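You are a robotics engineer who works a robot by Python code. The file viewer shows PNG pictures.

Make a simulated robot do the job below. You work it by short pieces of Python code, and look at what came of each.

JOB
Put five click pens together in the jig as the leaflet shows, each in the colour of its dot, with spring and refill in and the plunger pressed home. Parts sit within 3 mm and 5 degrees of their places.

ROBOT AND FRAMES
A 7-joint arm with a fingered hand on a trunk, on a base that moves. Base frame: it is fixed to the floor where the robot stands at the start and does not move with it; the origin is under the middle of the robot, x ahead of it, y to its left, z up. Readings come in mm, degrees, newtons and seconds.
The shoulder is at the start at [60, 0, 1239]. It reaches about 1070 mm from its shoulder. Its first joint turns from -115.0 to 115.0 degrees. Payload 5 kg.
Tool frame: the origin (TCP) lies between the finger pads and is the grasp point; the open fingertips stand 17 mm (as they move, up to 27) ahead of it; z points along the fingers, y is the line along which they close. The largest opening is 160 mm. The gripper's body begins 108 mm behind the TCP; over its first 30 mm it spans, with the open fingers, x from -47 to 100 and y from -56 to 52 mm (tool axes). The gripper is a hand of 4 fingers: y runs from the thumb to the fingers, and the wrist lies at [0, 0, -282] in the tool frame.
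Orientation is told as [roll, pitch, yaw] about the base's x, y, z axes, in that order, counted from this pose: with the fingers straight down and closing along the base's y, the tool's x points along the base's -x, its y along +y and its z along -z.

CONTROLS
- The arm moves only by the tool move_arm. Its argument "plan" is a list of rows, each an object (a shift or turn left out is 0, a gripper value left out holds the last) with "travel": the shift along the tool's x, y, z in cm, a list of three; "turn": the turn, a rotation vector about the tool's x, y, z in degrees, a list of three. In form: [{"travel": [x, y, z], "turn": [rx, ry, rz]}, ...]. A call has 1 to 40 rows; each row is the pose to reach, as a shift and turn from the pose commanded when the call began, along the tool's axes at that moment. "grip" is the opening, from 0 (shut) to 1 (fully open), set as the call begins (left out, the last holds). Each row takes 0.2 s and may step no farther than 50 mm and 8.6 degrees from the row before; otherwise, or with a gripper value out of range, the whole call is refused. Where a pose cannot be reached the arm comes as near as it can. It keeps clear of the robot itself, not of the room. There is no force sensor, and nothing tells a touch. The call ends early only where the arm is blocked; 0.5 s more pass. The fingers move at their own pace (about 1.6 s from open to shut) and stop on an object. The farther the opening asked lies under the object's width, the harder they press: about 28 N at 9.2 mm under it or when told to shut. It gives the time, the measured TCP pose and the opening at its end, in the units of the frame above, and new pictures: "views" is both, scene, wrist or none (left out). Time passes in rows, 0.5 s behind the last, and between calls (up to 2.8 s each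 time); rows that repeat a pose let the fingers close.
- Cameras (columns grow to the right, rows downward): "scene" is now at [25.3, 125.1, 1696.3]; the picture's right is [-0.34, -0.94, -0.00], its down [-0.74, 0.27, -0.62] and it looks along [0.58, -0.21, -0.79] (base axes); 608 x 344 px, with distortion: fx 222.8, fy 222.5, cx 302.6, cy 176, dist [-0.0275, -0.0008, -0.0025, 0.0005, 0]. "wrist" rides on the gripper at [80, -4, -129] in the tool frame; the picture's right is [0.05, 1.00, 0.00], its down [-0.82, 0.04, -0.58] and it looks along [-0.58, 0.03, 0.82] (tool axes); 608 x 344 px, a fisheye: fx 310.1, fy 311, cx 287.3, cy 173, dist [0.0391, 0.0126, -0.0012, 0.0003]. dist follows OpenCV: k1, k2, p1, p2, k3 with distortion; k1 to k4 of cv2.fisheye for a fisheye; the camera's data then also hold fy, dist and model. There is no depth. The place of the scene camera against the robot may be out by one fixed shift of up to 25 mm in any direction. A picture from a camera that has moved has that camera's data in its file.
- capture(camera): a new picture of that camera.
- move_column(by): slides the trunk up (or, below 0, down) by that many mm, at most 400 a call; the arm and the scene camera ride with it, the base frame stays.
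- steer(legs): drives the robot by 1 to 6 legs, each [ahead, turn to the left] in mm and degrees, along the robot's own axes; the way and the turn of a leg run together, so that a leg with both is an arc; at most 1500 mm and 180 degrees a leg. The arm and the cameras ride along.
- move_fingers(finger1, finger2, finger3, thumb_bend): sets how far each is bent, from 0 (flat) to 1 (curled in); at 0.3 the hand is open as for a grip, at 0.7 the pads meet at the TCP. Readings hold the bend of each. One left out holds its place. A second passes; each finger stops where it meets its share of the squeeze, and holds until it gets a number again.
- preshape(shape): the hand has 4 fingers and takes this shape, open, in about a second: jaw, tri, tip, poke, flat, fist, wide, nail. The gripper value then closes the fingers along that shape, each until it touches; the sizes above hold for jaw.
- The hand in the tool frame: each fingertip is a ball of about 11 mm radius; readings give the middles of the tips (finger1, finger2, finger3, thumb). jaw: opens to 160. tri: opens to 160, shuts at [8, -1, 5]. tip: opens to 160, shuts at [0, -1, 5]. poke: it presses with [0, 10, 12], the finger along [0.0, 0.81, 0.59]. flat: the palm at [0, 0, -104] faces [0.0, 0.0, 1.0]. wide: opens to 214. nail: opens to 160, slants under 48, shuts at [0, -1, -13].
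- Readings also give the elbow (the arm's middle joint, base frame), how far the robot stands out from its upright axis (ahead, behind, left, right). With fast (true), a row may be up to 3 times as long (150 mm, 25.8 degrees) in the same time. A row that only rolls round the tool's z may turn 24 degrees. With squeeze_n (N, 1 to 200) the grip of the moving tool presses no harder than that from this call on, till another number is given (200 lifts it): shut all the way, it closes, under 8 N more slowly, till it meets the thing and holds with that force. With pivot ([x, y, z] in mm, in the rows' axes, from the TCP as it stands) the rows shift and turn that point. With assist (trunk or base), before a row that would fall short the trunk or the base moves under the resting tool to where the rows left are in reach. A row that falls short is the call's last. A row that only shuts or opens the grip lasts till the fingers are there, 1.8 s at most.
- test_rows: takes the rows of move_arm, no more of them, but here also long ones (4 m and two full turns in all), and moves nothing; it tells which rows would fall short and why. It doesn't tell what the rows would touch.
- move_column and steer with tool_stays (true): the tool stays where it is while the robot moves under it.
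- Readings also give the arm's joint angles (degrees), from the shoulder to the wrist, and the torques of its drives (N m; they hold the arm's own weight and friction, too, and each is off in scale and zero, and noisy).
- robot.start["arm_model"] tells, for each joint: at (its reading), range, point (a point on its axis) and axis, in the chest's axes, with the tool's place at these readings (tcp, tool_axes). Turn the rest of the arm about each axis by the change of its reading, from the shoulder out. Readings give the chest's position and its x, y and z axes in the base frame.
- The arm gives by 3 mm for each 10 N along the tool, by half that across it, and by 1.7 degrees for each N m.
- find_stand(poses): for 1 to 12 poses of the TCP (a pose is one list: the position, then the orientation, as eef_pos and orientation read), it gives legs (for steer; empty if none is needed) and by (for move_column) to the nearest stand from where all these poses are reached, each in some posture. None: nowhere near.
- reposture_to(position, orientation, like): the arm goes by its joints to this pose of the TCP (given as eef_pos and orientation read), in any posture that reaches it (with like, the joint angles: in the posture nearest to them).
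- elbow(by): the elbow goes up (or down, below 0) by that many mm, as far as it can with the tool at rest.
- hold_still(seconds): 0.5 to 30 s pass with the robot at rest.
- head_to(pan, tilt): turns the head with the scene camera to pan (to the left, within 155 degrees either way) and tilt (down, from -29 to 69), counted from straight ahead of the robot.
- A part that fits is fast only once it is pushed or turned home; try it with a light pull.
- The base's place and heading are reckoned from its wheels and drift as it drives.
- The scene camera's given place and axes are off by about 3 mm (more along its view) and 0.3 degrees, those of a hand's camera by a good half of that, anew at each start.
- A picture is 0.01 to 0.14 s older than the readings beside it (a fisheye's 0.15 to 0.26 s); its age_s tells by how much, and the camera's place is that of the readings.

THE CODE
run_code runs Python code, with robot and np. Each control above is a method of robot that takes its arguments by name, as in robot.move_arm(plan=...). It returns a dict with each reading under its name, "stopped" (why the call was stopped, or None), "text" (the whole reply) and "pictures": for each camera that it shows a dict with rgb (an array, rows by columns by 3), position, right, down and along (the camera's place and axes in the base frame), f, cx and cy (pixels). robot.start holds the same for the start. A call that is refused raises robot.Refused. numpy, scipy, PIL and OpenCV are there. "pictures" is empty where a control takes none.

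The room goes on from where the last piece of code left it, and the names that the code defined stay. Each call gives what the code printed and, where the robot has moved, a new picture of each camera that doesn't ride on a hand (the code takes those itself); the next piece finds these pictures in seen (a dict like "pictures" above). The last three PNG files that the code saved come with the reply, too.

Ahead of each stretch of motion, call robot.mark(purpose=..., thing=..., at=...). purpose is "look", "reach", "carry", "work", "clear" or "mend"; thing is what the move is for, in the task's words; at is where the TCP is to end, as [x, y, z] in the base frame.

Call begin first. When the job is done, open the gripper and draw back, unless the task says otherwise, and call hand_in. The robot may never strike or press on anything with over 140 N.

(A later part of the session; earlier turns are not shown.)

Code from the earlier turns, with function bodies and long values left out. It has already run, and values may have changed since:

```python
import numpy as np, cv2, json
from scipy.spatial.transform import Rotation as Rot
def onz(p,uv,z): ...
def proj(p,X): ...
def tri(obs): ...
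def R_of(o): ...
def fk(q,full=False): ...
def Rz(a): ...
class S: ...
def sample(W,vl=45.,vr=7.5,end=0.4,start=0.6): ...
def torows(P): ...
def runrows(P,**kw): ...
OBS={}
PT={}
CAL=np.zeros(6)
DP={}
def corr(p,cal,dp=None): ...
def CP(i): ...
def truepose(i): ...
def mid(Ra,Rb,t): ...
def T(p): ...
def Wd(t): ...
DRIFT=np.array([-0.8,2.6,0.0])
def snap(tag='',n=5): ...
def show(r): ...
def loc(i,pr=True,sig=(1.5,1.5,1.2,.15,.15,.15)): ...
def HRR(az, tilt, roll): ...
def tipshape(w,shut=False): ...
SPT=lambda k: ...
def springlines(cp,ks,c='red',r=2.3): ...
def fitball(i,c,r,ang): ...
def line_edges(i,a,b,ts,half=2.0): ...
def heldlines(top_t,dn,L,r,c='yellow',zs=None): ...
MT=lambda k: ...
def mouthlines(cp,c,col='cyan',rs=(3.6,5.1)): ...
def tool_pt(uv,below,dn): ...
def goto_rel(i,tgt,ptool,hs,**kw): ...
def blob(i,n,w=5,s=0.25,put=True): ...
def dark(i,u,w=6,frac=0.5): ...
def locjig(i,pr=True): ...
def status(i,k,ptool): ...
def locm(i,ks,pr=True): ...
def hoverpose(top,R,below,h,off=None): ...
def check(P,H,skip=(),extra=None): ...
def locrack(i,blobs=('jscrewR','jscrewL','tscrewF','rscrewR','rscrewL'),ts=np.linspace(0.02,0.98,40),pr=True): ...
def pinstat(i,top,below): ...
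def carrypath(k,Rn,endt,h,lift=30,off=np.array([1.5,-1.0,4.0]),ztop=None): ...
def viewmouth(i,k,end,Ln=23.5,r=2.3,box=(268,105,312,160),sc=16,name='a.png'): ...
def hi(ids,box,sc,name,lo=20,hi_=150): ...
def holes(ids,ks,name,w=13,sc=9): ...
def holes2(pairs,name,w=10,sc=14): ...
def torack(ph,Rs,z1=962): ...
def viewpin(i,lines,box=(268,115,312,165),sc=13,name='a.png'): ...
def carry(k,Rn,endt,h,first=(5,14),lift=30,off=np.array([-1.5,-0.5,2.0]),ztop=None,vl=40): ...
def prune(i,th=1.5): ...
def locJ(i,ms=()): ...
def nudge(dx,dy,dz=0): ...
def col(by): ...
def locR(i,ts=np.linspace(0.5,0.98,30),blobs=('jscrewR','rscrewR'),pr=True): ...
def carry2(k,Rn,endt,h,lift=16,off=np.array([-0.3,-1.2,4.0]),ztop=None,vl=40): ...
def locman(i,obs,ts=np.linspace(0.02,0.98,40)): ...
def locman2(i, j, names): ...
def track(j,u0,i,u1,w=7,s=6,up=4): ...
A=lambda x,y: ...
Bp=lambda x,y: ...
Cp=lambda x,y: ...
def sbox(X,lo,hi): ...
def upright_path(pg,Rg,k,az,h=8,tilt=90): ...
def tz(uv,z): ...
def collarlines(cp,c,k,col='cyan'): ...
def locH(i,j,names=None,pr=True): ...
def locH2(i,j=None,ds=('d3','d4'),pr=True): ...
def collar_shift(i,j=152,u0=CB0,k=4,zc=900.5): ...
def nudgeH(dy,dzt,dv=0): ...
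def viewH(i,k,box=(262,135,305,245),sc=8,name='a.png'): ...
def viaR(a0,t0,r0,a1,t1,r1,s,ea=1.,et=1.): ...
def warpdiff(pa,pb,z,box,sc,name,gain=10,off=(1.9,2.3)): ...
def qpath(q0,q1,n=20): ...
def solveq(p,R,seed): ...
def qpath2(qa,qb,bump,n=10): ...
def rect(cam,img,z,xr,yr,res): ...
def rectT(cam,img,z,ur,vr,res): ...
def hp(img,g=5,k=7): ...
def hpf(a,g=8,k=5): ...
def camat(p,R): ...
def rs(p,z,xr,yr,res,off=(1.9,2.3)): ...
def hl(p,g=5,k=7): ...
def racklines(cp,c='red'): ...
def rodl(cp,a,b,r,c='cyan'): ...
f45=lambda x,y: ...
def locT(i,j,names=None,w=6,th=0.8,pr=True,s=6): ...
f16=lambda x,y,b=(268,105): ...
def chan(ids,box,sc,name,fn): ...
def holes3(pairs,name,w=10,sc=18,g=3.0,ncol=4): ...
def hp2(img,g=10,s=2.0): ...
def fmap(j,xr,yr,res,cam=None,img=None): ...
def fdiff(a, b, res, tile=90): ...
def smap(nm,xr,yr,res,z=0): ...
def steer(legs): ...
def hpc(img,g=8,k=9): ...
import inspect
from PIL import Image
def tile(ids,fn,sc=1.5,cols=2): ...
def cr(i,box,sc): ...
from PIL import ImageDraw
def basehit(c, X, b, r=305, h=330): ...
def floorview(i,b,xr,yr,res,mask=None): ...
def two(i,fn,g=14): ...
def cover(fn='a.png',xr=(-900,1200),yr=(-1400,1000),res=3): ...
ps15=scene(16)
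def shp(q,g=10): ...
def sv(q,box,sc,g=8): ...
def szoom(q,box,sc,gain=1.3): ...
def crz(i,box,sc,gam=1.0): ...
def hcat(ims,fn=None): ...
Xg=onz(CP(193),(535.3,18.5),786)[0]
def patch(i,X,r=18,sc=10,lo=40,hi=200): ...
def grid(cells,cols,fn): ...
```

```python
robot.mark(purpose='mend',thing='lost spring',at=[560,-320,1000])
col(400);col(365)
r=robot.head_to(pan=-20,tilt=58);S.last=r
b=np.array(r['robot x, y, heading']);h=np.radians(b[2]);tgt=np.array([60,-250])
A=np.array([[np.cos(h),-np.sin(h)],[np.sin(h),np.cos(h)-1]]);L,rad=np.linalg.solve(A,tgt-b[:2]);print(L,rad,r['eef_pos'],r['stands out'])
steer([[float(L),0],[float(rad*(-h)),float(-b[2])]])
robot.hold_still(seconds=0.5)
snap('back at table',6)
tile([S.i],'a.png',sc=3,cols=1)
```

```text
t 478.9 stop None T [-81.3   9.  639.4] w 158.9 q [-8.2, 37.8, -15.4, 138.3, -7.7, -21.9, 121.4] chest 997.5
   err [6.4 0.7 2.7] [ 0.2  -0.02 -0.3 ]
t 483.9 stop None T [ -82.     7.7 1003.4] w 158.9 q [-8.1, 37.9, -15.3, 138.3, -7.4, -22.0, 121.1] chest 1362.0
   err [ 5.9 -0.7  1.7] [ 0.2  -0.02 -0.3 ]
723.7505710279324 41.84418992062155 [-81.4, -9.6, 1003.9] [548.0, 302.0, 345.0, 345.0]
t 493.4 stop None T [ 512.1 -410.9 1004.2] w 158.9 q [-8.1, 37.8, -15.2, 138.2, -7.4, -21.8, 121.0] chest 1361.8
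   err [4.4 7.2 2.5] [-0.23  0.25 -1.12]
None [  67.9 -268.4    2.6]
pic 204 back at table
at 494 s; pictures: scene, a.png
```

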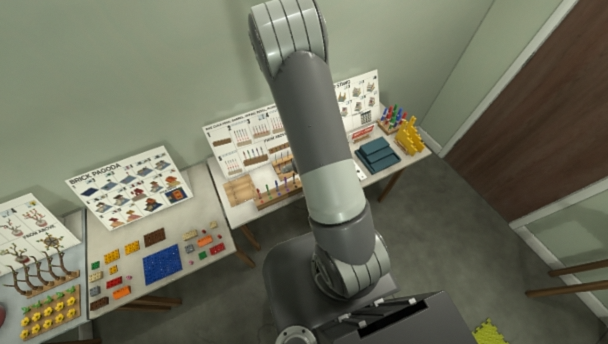

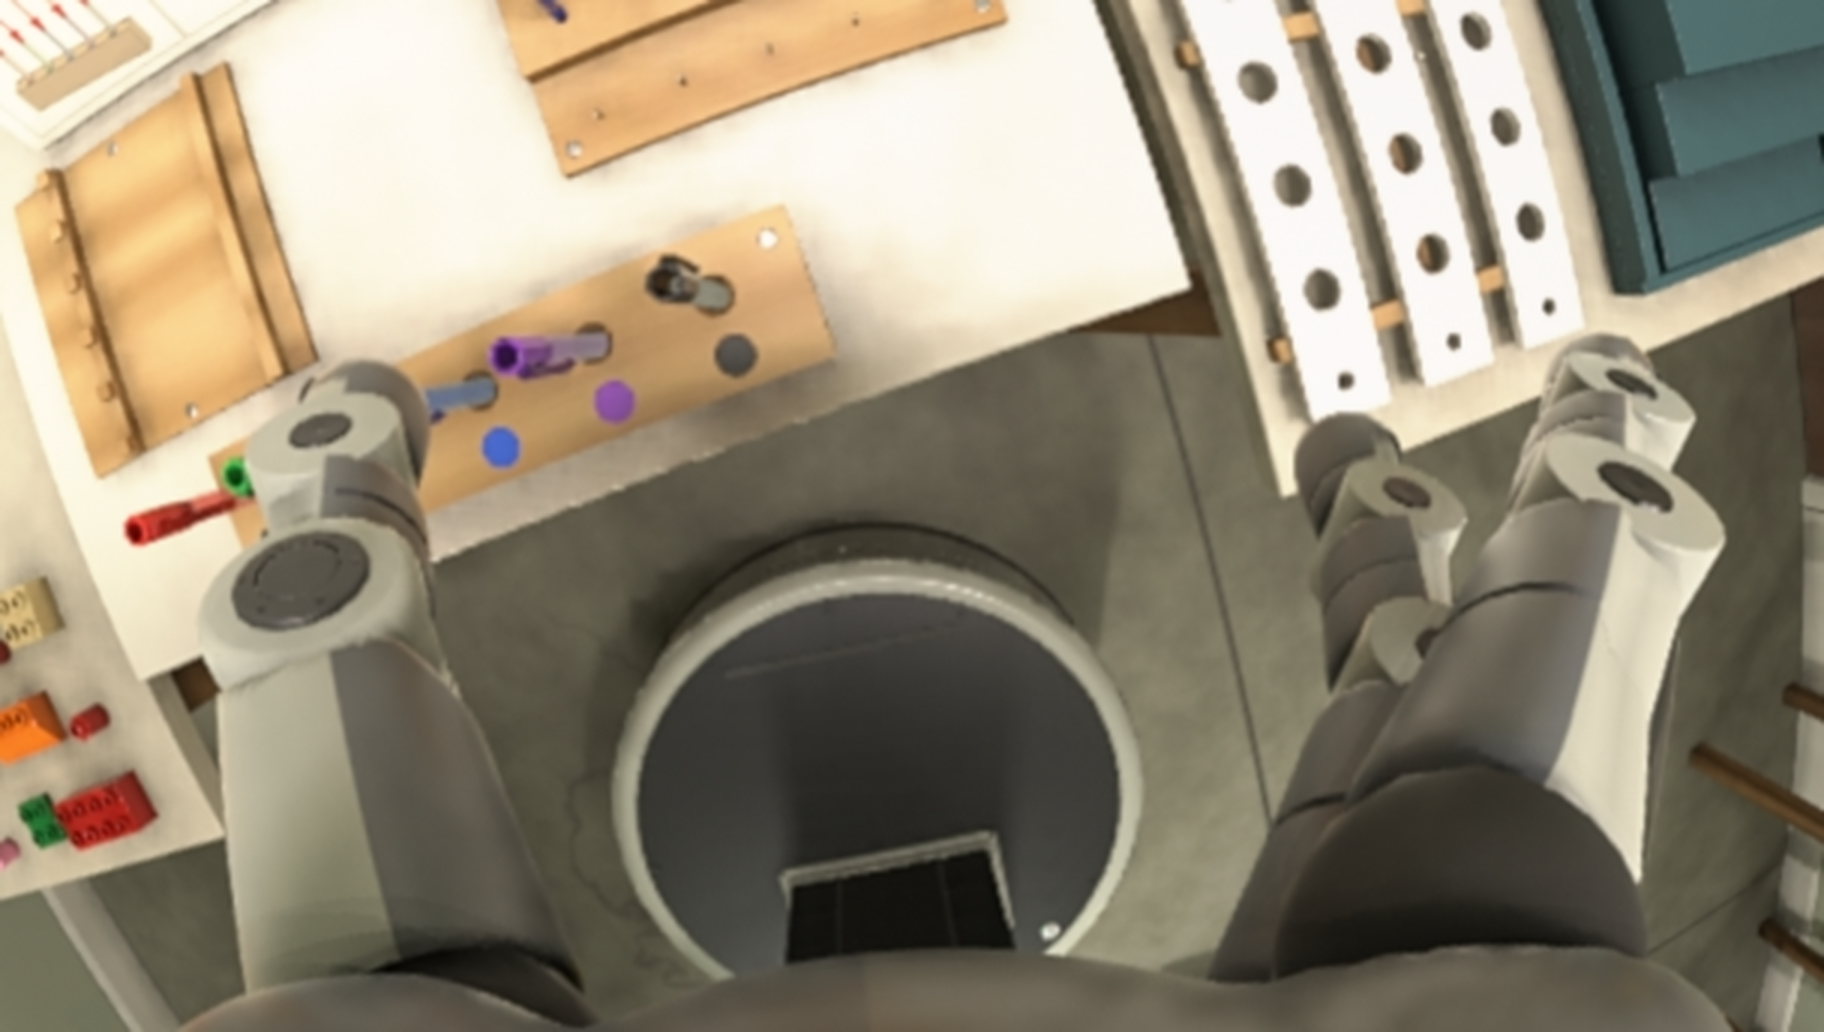

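```python
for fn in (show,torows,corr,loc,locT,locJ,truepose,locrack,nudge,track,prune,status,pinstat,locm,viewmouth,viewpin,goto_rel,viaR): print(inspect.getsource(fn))
print(CAL,S.off,S.sd if np.ndim(S.sd)==0 else type(S.sd))
print({k:np.round(T(v),1).tolist() for k,v in PT.items()})
print(type(OBS),list(OBS)[-5:] if isinstance(OBS,dict) else OBS[-5:])
```

```text
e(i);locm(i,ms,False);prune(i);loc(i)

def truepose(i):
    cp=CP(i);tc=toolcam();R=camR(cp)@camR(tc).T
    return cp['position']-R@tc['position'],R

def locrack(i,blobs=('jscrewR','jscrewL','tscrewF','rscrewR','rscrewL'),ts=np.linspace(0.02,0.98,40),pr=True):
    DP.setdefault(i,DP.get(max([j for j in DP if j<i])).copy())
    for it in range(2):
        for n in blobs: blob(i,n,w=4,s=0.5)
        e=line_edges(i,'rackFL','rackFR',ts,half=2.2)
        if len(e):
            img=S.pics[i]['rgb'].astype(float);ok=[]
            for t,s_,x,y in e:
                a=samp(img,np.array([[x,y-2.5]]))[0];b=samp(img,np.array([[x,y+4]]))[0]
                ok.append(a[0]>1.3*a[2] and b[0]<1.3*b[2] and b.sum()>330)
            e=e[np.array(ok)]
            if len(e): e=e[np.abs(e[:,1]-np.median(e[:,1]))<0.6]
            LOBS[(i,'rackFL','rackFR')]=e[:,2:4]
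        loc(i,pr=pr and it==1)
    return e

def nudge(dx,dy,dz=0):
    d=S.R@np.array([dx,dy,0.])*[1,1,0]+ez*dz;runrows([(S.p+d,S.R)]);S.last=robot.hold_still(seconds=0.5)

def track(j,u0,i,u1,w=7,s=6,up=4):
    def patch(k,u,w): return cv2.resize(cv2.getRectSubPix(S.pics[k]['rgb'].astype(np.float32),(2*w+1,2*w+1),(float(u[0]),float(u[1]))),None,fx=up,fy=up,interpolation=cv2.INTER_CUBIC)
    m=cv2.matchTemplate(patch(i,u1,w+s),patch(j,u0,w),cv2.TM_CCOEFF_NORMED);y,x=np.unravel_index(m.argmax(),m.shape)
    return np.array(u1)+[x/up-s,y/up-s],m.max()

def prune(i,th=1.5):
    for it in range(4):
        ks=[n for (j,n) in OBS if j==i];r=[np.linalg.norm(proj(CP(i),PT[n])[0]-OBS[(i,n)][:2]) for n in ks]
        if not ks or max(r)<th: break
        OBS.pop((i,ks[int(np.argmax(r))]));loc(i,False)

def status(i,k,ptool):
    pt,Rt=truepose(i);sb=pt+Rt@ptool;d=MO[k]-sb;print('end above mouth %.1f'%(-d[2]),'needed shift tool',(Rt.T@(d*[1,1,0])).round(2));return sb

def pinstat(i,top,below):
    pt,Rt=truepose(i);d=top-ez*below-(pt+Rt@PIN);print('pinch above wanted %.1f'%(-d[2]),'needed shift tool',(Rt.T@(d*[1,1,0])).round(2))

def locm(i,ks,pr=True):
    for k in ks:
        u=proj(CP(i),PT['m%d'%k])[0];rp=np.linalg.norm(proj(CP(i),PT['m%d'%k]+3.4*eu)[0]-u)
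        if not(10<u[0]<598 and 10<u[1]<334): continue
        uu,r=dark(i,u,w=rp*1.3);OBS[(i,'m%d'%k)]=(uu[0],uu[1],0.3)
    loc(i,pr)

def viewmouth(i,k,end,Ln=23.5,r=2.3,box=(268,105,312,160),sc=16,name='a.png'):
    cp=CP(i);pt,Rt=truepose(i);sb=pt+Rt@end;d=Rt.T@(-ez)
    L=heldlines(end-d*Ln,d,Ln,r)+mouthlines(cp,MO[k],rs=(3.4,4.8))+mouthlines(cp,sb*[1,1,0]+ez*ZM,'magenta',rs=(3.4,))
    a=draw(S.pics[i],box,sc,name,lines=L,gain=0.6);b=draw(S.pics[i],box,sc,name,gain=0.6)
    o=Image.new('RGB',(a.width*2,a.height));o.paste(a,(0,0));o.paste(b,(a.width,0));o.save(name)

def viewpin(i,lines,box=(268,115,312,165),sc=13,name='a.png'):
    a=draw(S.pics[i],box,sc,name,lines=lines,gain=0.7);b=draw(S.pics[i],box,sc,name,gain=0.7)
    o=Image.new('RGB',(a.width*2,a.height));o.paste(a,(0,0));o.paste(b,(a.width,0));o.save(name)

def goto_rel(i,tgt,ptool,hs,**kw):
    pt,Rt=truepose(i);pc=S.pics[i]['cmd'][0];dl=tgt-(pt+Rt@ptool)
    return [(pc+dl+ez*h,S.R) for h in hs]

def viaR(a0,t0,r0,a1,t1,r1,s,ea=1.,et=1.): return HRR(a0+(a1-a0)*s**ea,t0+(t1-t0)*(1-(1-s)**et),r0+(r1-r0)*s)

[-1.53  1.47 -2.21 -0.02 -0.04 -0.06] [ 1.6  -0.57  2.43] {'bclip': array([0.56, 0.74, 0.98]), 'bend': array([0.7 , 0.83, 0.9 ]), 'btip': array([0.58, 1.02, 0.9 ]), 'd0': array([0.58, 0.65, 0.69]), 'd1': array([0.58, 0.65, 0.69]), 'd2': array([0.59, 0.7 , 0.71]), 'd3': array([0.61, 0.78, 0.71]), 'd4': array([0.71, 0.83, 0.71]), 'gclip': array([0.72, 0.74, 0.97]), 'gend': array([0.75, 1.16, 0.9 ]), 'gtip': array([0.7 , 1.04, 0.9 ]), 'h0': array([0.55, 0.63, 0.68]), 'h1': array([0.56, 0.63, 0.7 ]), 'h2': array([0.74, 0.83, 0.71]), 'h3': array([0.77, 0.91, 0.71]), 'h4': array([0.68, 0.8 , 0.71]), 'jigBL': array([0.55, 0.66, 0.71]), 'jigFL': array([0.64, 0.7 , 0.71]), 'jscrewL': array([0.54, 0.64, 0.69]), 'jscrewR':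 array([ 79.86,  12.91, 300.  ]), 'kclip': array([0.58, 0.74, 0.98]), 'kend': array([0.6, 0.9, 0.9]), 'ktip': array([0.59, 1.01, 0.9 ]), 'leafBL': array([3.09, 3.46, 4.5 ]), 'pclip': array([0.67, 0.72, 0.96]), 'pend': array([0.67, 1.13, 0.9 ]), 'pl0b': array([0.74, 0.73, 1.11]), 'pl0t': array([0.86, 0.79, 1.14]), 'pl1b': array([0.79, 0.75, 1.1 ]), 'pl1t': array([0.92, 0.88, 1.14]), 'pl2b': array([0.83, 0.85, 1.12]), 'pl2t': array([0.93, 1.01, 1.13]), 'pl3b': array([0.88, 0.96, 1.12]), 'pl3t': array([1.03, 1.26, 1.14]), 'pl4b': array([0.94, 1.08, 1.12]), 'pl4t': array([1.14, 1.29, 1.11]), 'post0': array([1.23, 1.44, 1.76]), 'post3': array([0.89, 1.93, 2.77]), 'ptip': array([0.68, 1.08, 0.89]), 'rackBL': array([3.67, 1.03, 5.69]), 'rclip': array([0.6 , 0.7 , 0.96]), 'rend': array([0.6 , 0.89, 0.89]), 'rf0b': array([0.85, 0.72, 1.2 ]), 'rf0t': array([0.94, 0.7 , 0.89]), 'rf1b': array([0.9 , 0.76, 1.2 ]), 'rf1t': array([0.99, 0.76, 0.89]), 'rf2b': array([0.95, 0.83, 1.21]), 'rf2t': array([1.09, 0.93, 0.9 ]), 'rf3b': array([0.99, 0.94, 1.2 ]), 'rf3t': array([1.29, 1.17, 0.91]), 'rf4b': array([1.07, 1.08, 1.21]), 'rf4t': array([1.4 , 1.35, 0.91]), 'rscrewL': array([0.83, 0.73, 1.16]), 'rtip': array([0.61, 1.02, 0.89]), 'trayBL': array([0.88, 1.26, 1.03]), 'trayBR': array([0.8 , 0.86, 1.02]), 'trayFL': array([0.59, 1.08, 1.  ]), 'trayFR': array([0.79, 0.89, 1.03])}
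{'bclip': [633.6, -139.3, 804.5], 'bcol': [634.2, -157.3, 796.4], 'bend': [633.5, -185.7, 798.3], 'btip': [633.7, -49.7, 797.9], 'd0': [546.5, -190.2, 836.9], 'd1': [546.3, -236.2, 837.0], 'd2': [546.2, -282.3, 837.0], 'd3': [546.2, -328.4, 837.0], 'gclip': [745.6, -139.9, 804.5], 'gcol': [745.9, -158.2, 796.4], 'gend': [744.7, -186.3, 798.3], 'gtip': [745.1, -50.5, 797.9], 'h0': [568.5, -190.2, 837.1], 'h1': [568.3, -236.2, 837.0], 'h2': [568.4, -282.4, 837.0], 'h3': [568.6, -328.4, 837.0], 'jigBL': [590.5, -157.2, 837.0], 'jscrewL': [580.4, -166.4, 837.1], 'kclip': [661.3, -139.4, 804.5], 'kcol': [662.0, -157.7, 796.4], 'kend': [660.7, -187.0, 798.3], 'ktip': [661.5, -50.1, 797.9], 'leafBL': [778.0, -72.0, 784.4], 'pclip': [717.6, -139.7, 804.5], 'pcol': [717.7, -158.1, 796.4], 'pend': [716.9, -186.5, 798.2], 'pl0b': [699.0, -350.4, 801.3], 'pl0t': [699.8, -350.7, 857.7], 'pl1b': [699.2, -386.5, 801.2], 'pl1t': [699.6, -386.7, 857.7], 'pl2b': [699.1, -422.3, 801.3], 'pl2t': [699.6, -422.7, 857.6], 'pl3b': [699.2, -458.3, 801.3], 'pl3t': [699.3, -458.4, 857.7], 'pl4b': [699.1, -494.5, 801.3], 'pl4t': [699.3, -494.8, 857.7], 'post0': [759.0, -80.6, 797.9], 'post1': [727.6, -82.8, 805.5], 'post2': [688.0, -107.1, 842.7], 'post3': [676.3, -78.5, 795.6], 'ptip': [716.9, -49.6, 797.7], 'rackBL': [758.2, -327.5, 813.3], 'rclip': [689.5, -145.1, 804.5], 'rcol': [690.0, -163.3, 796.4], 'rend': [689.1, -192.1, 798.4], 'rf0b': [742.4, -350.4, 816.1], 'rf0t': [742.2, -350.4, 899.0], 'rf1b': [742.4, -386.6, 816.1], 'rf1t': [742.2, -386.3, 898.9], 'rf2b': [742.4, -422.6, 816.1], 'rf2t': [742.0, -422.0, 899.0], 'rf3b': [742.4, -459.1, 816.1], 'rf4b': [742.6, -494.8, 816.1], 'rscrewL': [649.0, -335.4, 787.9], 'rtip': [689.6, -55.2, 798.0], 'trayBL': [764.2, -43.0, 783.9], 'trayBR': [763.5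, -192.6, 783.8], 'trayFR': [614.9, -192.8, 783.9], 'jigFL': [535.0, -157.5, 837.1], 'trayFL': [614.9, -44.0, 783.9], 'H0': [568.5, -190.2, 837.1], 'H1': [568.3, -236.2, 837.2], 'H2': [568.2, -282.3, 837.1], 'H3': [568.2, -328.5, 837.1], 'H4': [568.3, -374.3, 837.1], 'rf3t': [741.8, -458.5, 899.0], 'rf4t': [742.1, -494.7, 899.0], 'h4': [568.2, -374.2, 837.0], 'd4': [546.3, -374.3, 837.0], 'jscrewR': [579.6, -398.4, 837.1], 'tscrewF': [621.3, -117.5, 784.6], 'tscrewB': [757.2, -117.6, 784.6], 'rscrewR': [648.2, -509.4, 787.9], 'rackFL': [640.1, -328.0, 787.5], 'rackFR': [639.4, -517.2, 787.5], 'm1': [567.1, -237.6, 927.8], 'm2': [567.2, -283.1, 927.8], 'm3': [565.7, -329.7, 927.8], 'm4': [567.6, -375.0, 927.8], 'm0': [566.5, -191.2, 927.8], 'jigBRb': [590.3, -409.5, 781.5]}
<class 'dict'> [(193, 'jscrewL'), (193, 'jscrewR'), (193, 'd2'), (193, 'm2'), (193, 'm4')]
at 494 s; pictures: none, as the robot has not moved
```

```python
i=204
for n,(x,y) in dict(jscrewR=(766,238),d4=(736,355),d3=(614,401),d2=(500,446),rscrewL=(573,150),tscrewF=(193,411),tscrewB=(112,149)).items(): OBS[(i,n)]=((x+.5)/3-.5,(y+.5)/3-.5,0.4)
DP[i]=np.zeros(6);loc(i,sig=(50,50,1.5,.2,.2,5))
for n in ('jscrewR','rscrewL','tscrewF','tscrewB'): print(n,blob(i,n,w=4,s=0.4),OBS[(i,n)])
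loc(i,sig=(50,50,1.5,.2,.2,5))
print(S.last['chest axes'],S.last['chest position'],S.pics[i]['eef'])
```

```text
loc 204 [ 8.21  2.58  0.39 -0.    0.02  0.3 ] sd [0.58 0.48 0.98] res {'jscrewR': [0.4, 0.2], 'd4': [-0.5, -0.3], 'd3': [-0.0, 0.0], 'd2': [0.2, 0.4], 'rscrewL': [0.0, -0.3], 'tscrewF': [-0.4, -0.2], 'tscrewB': [0.3, 0.3]}
jscrewR (array([255.52,  79.23]), np.float64(87.0)) (np.float64(255.52173270254286), np.float64(79.22848905972798), 0.4)
rscrewL (array([191.42,  49.88]), np.float64(69.0)) (np.float64(191.41651624548737), np.float64(49.8826714801444), 0.4)
tscrewF (array([ 67.44, 141.24]), np.float64(81.0)) (np.float64(67.44347702980109), np.float64(141.24421320874922), 0.4)
tscrewB (array([32.81, 43.94]), np.float64(17.0)) (37.0, 49.333333333333336, 0.4)
loc 204 [ 8.15  2.65  0.33  0.08 -0.03  0.21] sd [0.61 0.54 1.04] res {'jscrewR': [0.1, 0.0], 'd4': [-0.2, -0.2], 'd3': [0.3, 0.2], 'd2': [0.5, 0.6], 'rscrewL': [-0.5, -0.3], 'tscrewF': [-3.4, -4.4], 'tscrewB': [0.6, 0.8]}
[[0.9992, 0.0398, -0.0004], [-0.0398, 0.9992, 0.0001], [0.0004, -0.0001, 1.0]] [71.7, -265.8, 1361.8] [ 577.3 -312.7 1004.2]
at 494 s; pictures: none, as the robot has not moved
```

```python
pt,Rt=truepose(204)
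YAW=0.22;CW=np.array([577,-313,0.]);DRIFT=DRIFT+np.array([8.15,2.65,0])
def wp(p): return Rz(YAW)@(np.array(p,float)-CW)+CW+DRIFT
def wR(o): return Rz(YAW)@R_of(o)
def snap(tag='',n=5):
    ims=[robot.capture(camera='wrist')['pictures']['wrist'] for i in range(n)]
    p=ims[-1];p['rgb']=np.array([i['rgb'] for i in ims],float).mean(0).round().astype(np.uint8);p['position']=wp(p['position'])
    for k in ('right','down','along'): p[k]=Rz(YAW)@np.array(p[k],float)
    p['tag']=tag;p['eef']=wp(S.last['eef_pos']);p['R']=wR(S.last['orientation']);p['cmd']=(S.p.copy(),S.R.copy());p['tips']=S.last['fingertips'];p['q']=S.last['joint angles']
    S.pics.append(p);S.i=len(S.pics)-1;print('pic',S.i,tag);return p
def show(r):
    print('t',r['time'],'stop',r['stopped'],'T',T(wp(r['eef_pos'])).round(1),'w',r['gripper_width'],'q',r['joint angles'],'chest',r['chest position'][2])
    print('   err',(wp(r['eef_pos'])-S.p).round(1),np.degrees(Rot.from_matrix(wR(r['orientation'])@S.R.T).as_rotvec()).round(2))
def simq(P,q=None,sub=3):
    q=np.array(S.last['joint angles'] if q is None else q,float);ch=wp(S.last['chest position']);Rc=Rz(YAW)@np.array(S.last['chest axes']).T;out=[]
    pp,RR=fk(np.array(S.last['joint angles'],float));e0=S.p-(Rc@pp+ch);dR=S.R@(Rc@RR).T
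    PP=[(S.p,S.R)]+list(P)
    for (pa,Ra),(pb,Rb) in zip(PP[:-1],PP[1:]):
        for t in np.arange(1,sub+1)/sub:
            p=Rc.T@(pa*(1-t)+pb*t-e0-ch);R=Rc.T@dR.T@mid(Ra,Rb,t)
            for k in range(6):
                pp,RR,ax,pt=fk(q,True);e=np.r_[(p-pp)/300,Rot.from_matrix(R@RR.T).as_rotvec()]
                J=np.vstack([np.cross(ax,pp-pt).T/300,ax.T]);q=q+np.degrees(J.T@np.linalg.solve(J@J.T+1e-4*np.eye(6),e))
        out.append(q.copy())
    return np.array(out)
S.p=wp(S.last['eef_pos'])-S.off;S.R=Rot.from_matrix(wR(S.last['orientation'])).as_matrix();show(S.last)
Rl=HRR(0,35,0);pl=Wd([580,-695,1055])-Rl@np.array([80,-4,-129.])
print(T(pl))
P=sample([(Wd([535,-560,985]),mid(S.R,Rl,.6)),(pl,Rl)])
check(P,tipshape(160),skip=('next',))
```

```text
t 493.4 stop None T [ 520.6 -409.7 1004.2] w 158.9 q [-8.1, 37.8, -15.2, 138.2, -7.4, -21.8, 121.0] chest 1361.8
   err [ 1.6 -0.6  2.4] [-0. -0.  0.]
[ 587.61 -700.45  903.44]
q range [ -2.  38. -15.  99. -55. -34. 121.] [ 35.  64.  -8. 137. -12. -25. 133.] max step [7.7 4.7 1.  6.9 7.  3.3 2.5]
9 rows; nearest: [(58.5, 'bar4', 'thtip', 1), (60.7, 'bar3', 'thtip', 0), (76.2, 'bar2', 'thtip', 0), (107.8, 'bar1', 'thtip', 0)]
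every row is in reach
at 494 s; pictures: scene
```

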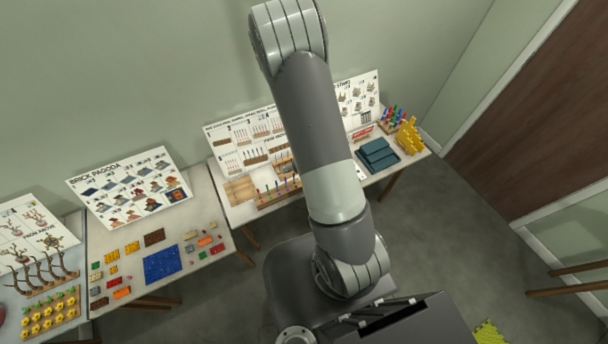

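```python
robot.mark(purpose='mend',thing='lost spring',at=list(np.round(pl)))
runrows(P)
S.last=robot.hold_still(seconds=0.5)
snap('over plates',12)
tile([S.i],'a.png',sc=3,cols=1)
DP[S.i]=np.zeros(6)
patch(S.i,Xg,r=40,sc=12,lo=20,hi=220).save('b.png')
```

```text
t 496.1 stop None T [ 587.2 -702.6  902.4] w 158.9 q [34.7, 64.5, -8.0, 98.7, -55.2, -34.1, 132.5] chest 1363.0
   err [-0.1 -2.2 -1. ] [ 0.16 -0.1   0.43]
pic 205 over plates
at 497 s; pictures: scene, a.png, b.png
```

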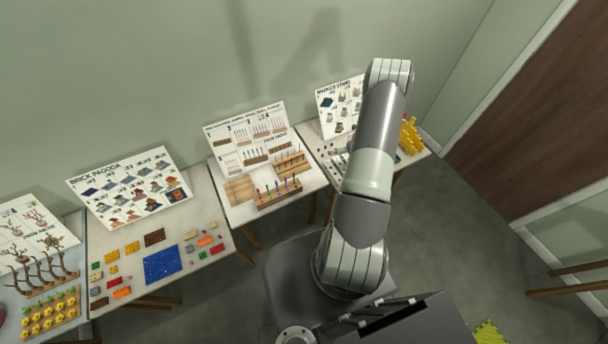

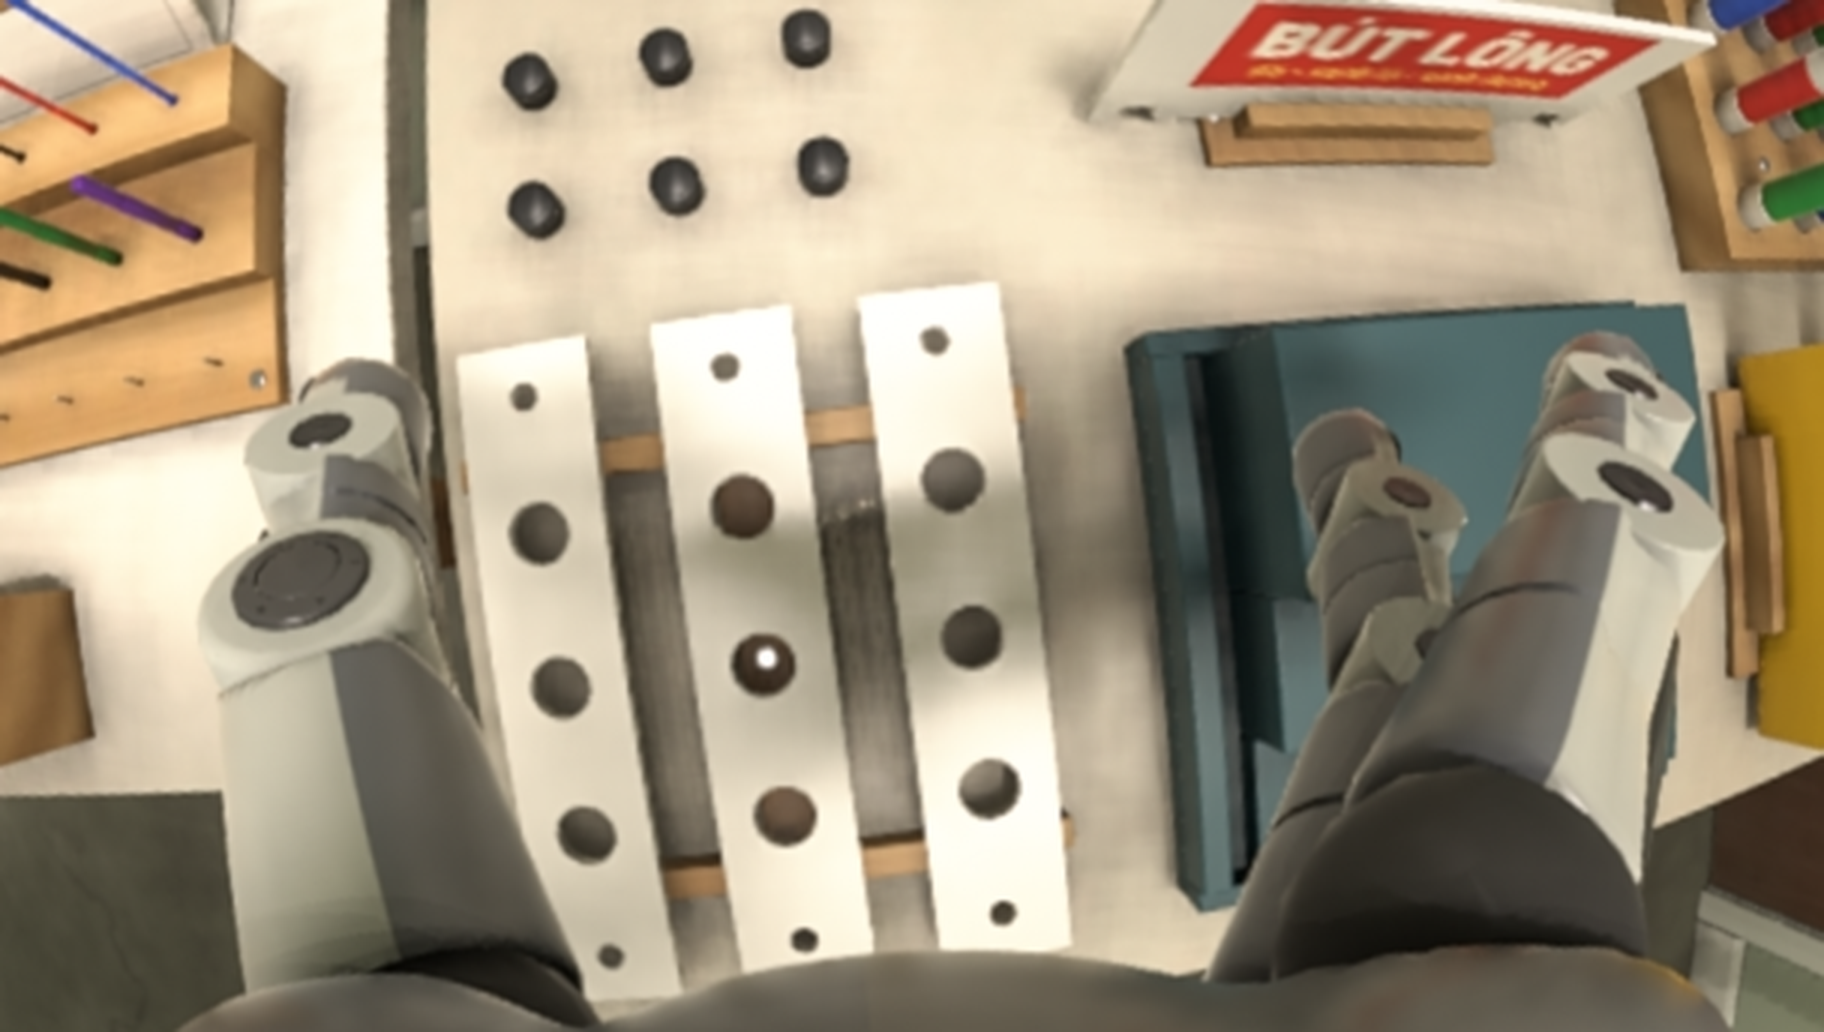

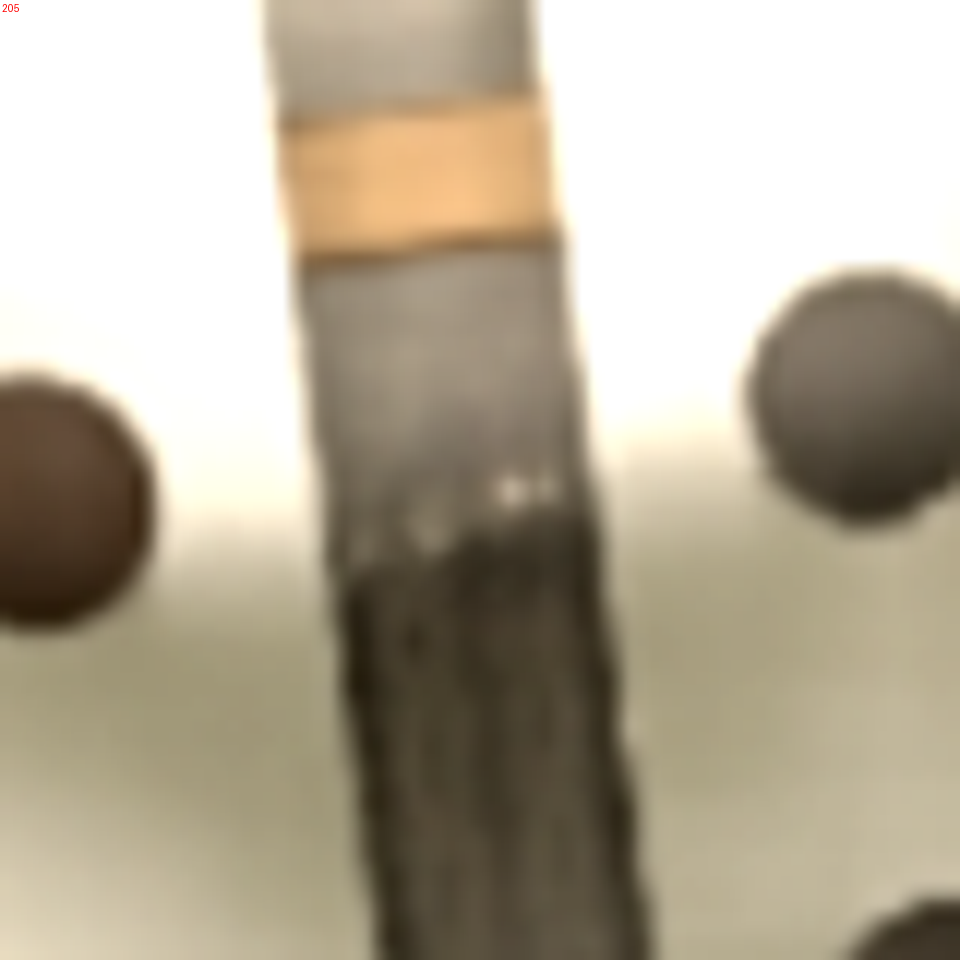

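```python
i=205
for n,(x,y) in dict(rscrewR=(258,379),rf4b=(174,100),rf3b=(94,129),pl4b=(196,235),pl3b=(117,258),pl2b=(45,283)).items(): OBS[(i,n)]=((x+.5)/3-.5,(y+.5)/3-.5,0.6)
print(blob(i,'rscrewR',w=4,s=0.4));loc(i)
def darkc(i,u,w):
    a=S.pics[i]['rgb'].astype(float).mean(2);u=np.array(u,float)
    for it in range(4):
        x0,y0=int(round(u[0])),int(round(u[1]));sub=a[y0-w:y0+w+1,x0-w:x0+w+1];bg=np.percentile(sub,85);lo=sub.min()
        W=np.clip((bg-sub)/(bg-lo)*2.5-.6,0,1);yy,xx=np.mgrid[-w:w+1,-w:w+1];u=np.array([x0+(W*xx).sum()/W.sum(),y0+(W*yy).sum()/W.sum()])
    return u
sm={'s1B':{205:(174,132),167:(499.5,39.7),187:(482.7,10.2)},'s2B':{205:(241.3,121.8),167:(533.3,36.7),187:(517,14.5)},'s3B':{205:(311.3,113),167:(562.3,34.7),187:(546.5,19)},
    's1F':{205:(203,318.5),204:(448.3,126.5),193:(485.7,119),187:(492,140.3)},'s2F':{205:(267.7,312.7),204:(484.3,113.5),193:(518,111.5)},'s3F':{205:(334,304),204:(515.8,101.7),193:(546.3,105)}}
NB={}
for n,d in sm.items():
    X,r=tri([(CP(j),darkc(j,u,5 if j==205 else 4)) for j,u in d.items()]);NB[n]=X;print(n,T(X).round(1),r)
hcat([crz(205,(140,85,400,330),5)],'a.png')
hcat([crz(204,(360,0,608,170),7)],'b.png')
```

```text
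(array([ 86.95, 126.59]), np.float64(75.0))
loc 205 [-0.46  1.57  0.67  0.05  0.06 -0.07] sd [0.68 0.94 0.96] res {'rscrewR': [-0.8, 0.3], 'rf4b': [0.4, -0.4], 'rf3b': [0.5, -0.1], 'pl4b': [0.2, -0.2], 'pl3b': [-0.1, 0.2], 'pl2b': [0.2, -0.1]}
s1B [ 625.4 -606.6  798.7] [0.06, 0.54, 0.5]
s2B [ 625.2 -666.4  798.8] [0.05, 0.56, 0.53]
s3B [ 625.  -726.2  798.8] [0.15, 0.78, 0.68]
s1F [ 456.1 -605.7  798.1] [0.16, 0.43, 0.95, 0.96]
s2F [ 455.7 -665.6  797.6] [0.24, 0.28, 0.5]
s3F [ 455.1 -725.8  796.5] [0.49, 0.19, 0.67]
at 497 s; pictures: a.png, b.png
```

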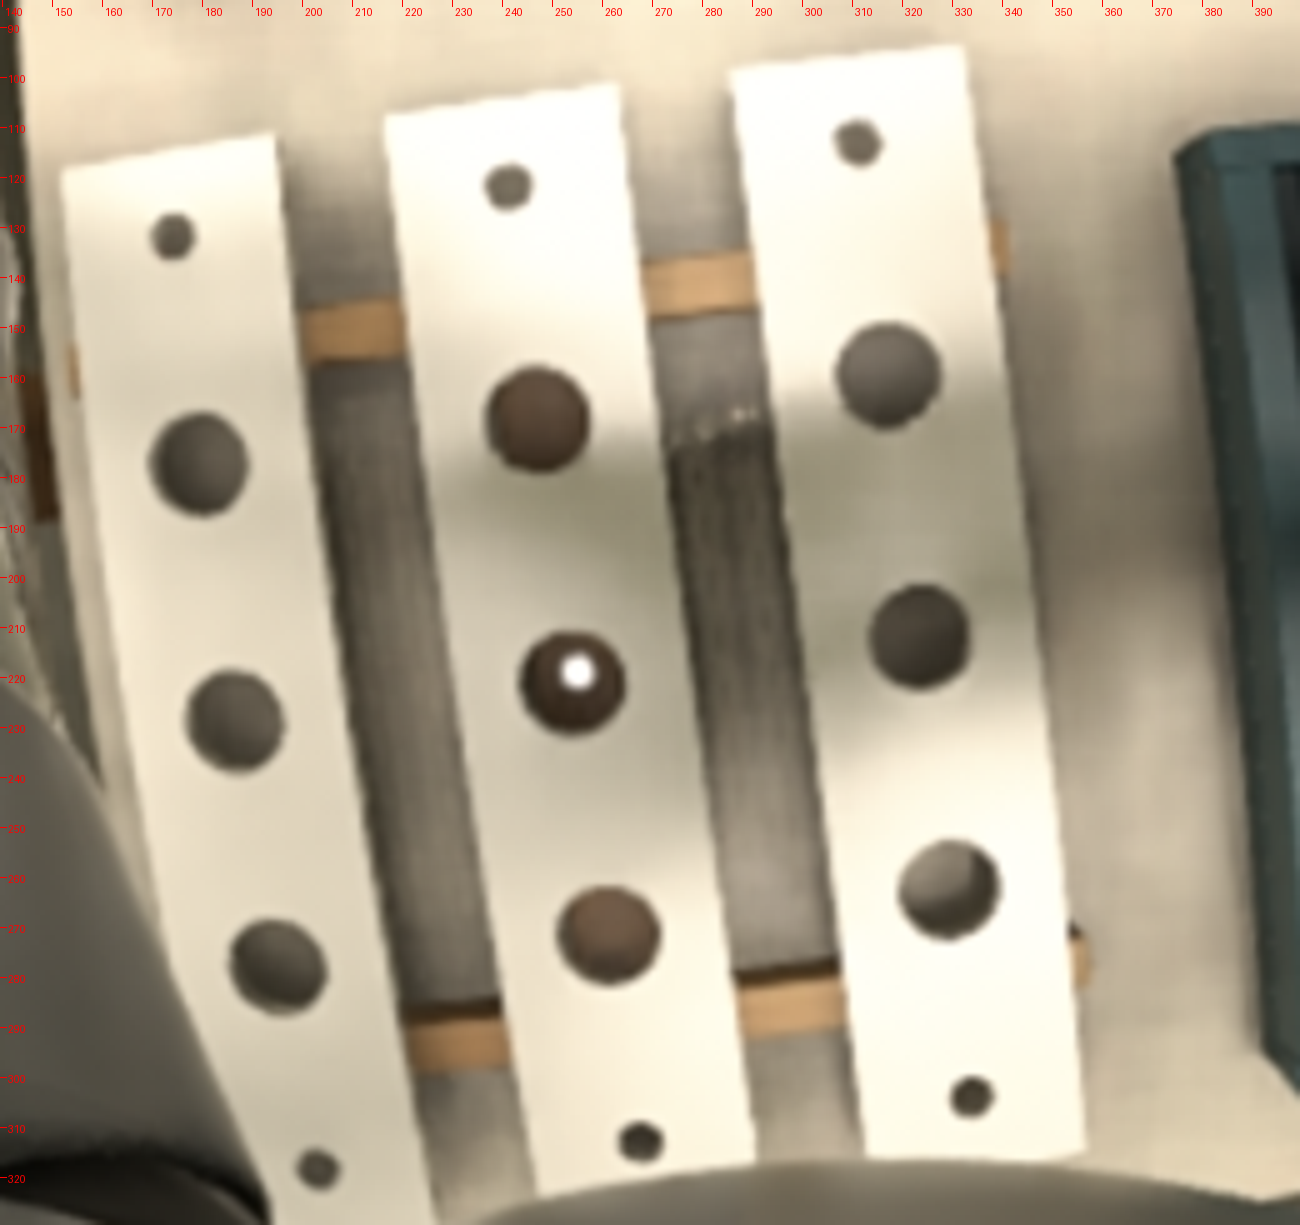

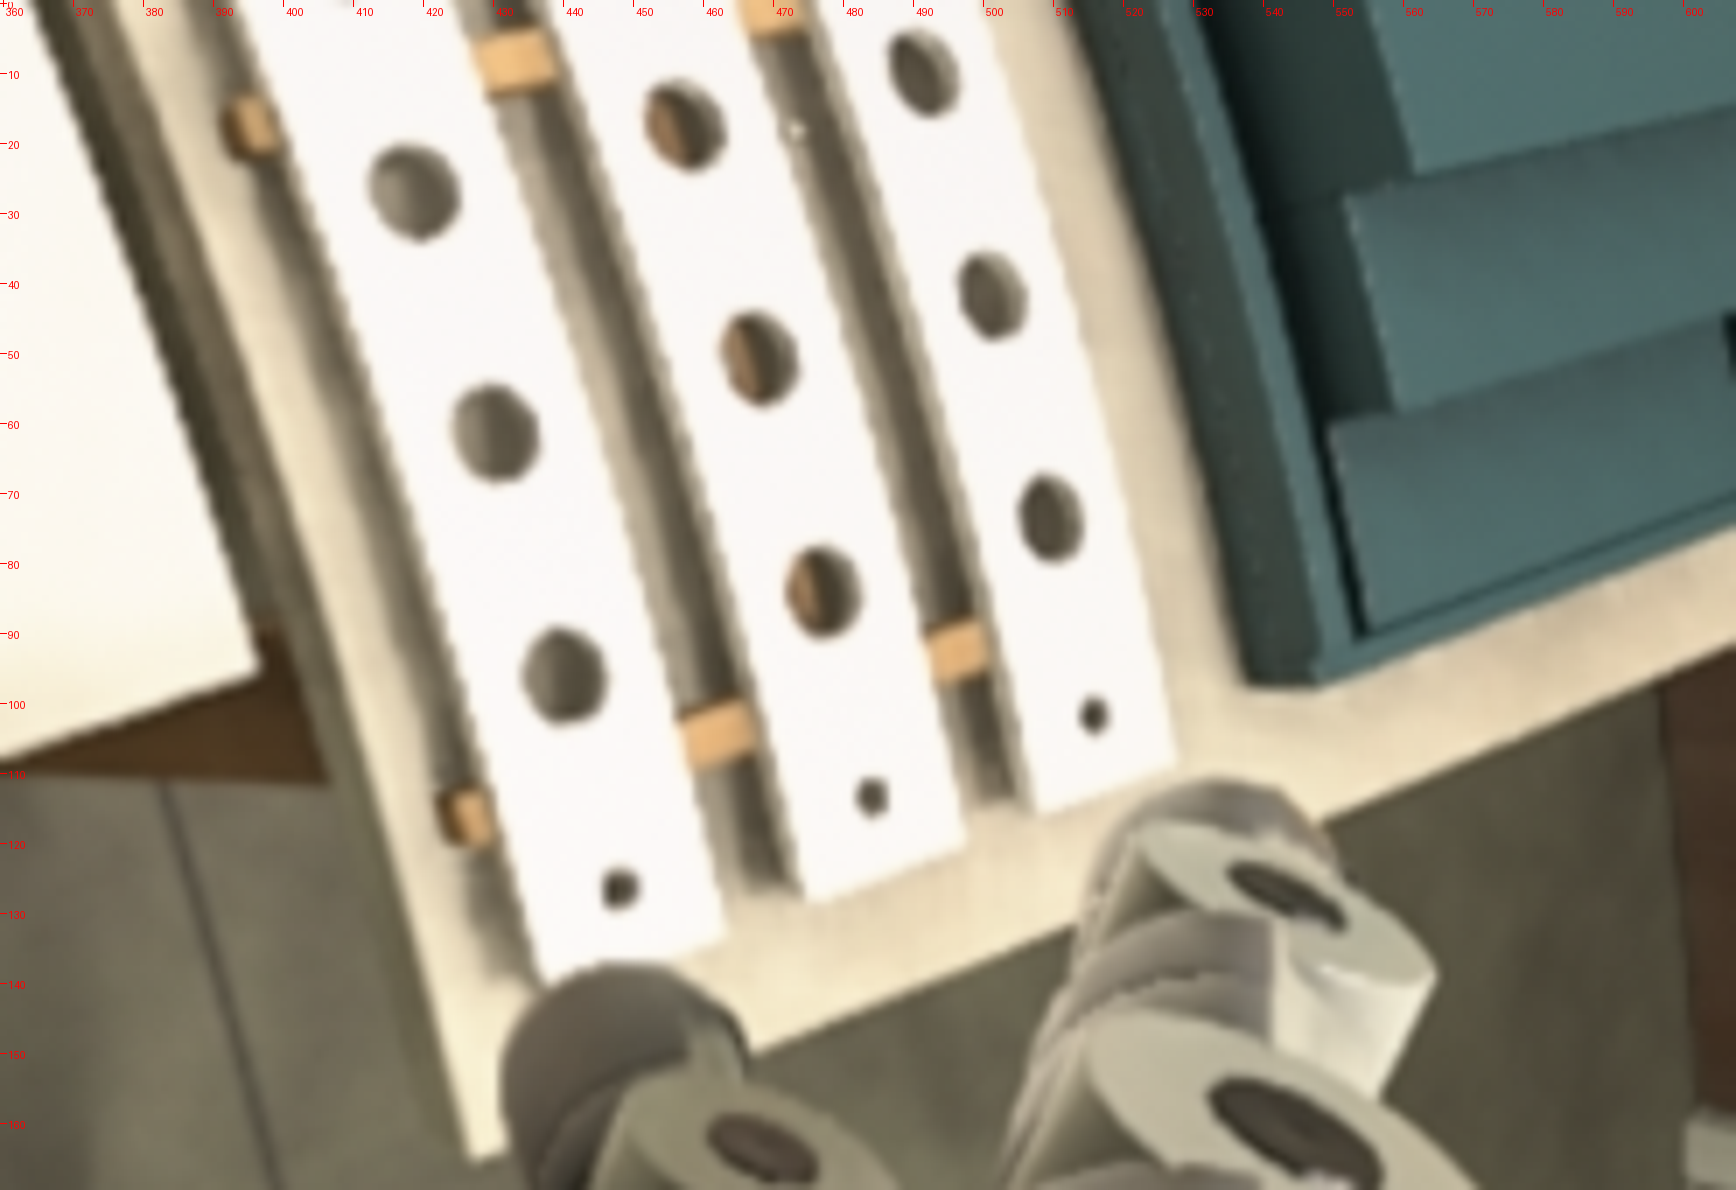

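```python
def tr(d): 
    X,r=tri([(CP(j),u) for j,u in d.items()]);return T(X).round(1),r
print('table corner',tr({204:(427,165.5),193:(456.5,147)}))
print('my corner',tr({204:(396.7,95.3),193:(448.7,82),187:(451.7,98.5),205:(73.7,264)}))
print('front rail mid',tr({205:(297.7,286),204:(496.3,92.7),193:(533.3,94)}))
print('front rail gap12',tr({205:(231,293),204:(462,104.5),193:(502.7,100),187:(507.7,124.3)}))
print('back rail gap12',tr({205:(210,150.5),204:(433,8.3),187:(501,28),167:(515.3,52.3)}))
print('glint',tr({204:(473.3,18),193:(535.3,18.5),187:(532.7,49),205:(287,167)}))
print('teal FL bottom',tr({205:(392,295),204:(537.5,97.5),193:(563.5,101),187:(570,139.5)}))
print('teal FL top',tr({205:(400,303),204:(548,98),193:(573,105.5),187:(579,141)}))
print('teal BL bottom',tr({205:(375,115.5),187:(565.5,29),167:(579,34.5)}))
print('teal BL top',tr({205:(382,110.5),187:(575,26.5),167:(587,34)}))
print('teal step1',tr({205:(417,246),204:(549.5,60.5)}),'step2',tr({205:(412,198),204:(551.5,27.5)}))
c=CP(205)
for n,u,z in (('p1 BL',(151.7,118.3),800),('p1 BR',(194.3,111),800),('p2 BL',(216.5,107.5),800),('p2 BR',(263.3,101),800),('p3 BL',(285.5,98),800),('p3 BR',(332.3,93.3),800),('p3 FR',(356.7,314.3),800),('railB b',(279,135.5),795),('railB f',(280,146.5),795),('railB end',(341,134),795),('railF b',(297.5,280.7),795),('railF f',(298.5,291),795),('railF foot',(297,276.7),783),('spring L',(273,172.5),785),('spring R',(292,167),785),('knob',(225,61.5),795),('knob',(274,55),795),('knob',(178.5,70),795),('sign FL',(402,55),783),('sign L',(364,40),783)):
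    print(n,T(onz(c,u,z)[0]).round(1))
```

```text
table corner (array([ 409.4, -573.3,  774. ]), [0.01, 0.01])
my corner (array([ 522.1, -522.6,  842. ]), [10.57, 12.82, 12.59, 8.43])
front rail mid (array([ 476.6, -695.8,  794.6]), [0.31, 0.97, 0.96])
front rail gap12 (array([ 476.9, -635.9,  795.1]), [0.94, 0.96, 1.44, 1.4])
back rail gap12 (array([ 605.1, -636.7,  795.2]), [0.67, 1.22, 0.54, 1.33])
glint (array([ 582. , -700.6,  786.3]), [1.56, 1.42, 1.44, 0.63])
teal FL bottom (array([ 446.4, -785.9,  781.7]), [1.25, 0.96, 1.47, 1.12])
teal FL top (array([ 445.7, -787.1,  801.2]), [1.05, 1.21, 1.53, 0.76])
teal BL bottom (array([ 619.9, -787.9,  782. ]), [0.56, 1.0, 0.83])
teal BL top (array([ 621.9, -790.9,  796.9]), [1.09, 3.02, 2.6])
teal step1 (array([ 496.4, -806.9,  802.1]), [0.46, 0.46]) step2 (array([ 543.5, -792.4,  833.7]), [2.26, 2.26])
p1 BL [ 640.8 -587.2  800. ]
p1 BR [ 640.6 -627.1  800. ]
p2 BL [ 640.6 -646.8  800. ]
p2 BR [ 640.4 -687.2  800. ]
p3 BL [ 640.5 -706.3  800. ]
p3 BR [ 640.  -746.8  800. ]
p3 FR [ 441.6 -745.2  800. ]
railB b [ 609.9 -696.7  795. ]
railB f [ 600.5 -696.3  795. ]
railB end [ 604.6 -750.2  795. ]
railF b [ 481.8 -695.9  795. ]
railF f [ 471.9 -695.6  795. ]
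railF foot [ 481.4 -696.2  783. ]
spring L [ 579.3 -687.3  785. ]
spring R [ 581.9 -704.6  785. ]
knob [ 682.7 -657.6  795. ]
knob [ 682.4 -701.6  795. ]
knob [ 682.3 -614.3  795. ]
sign FL [ 676.7 -826.6  783. ]
sign L [ 694.3 -790.1  783. ]
at 497 s; pictures: none, as the robot has not moved
```

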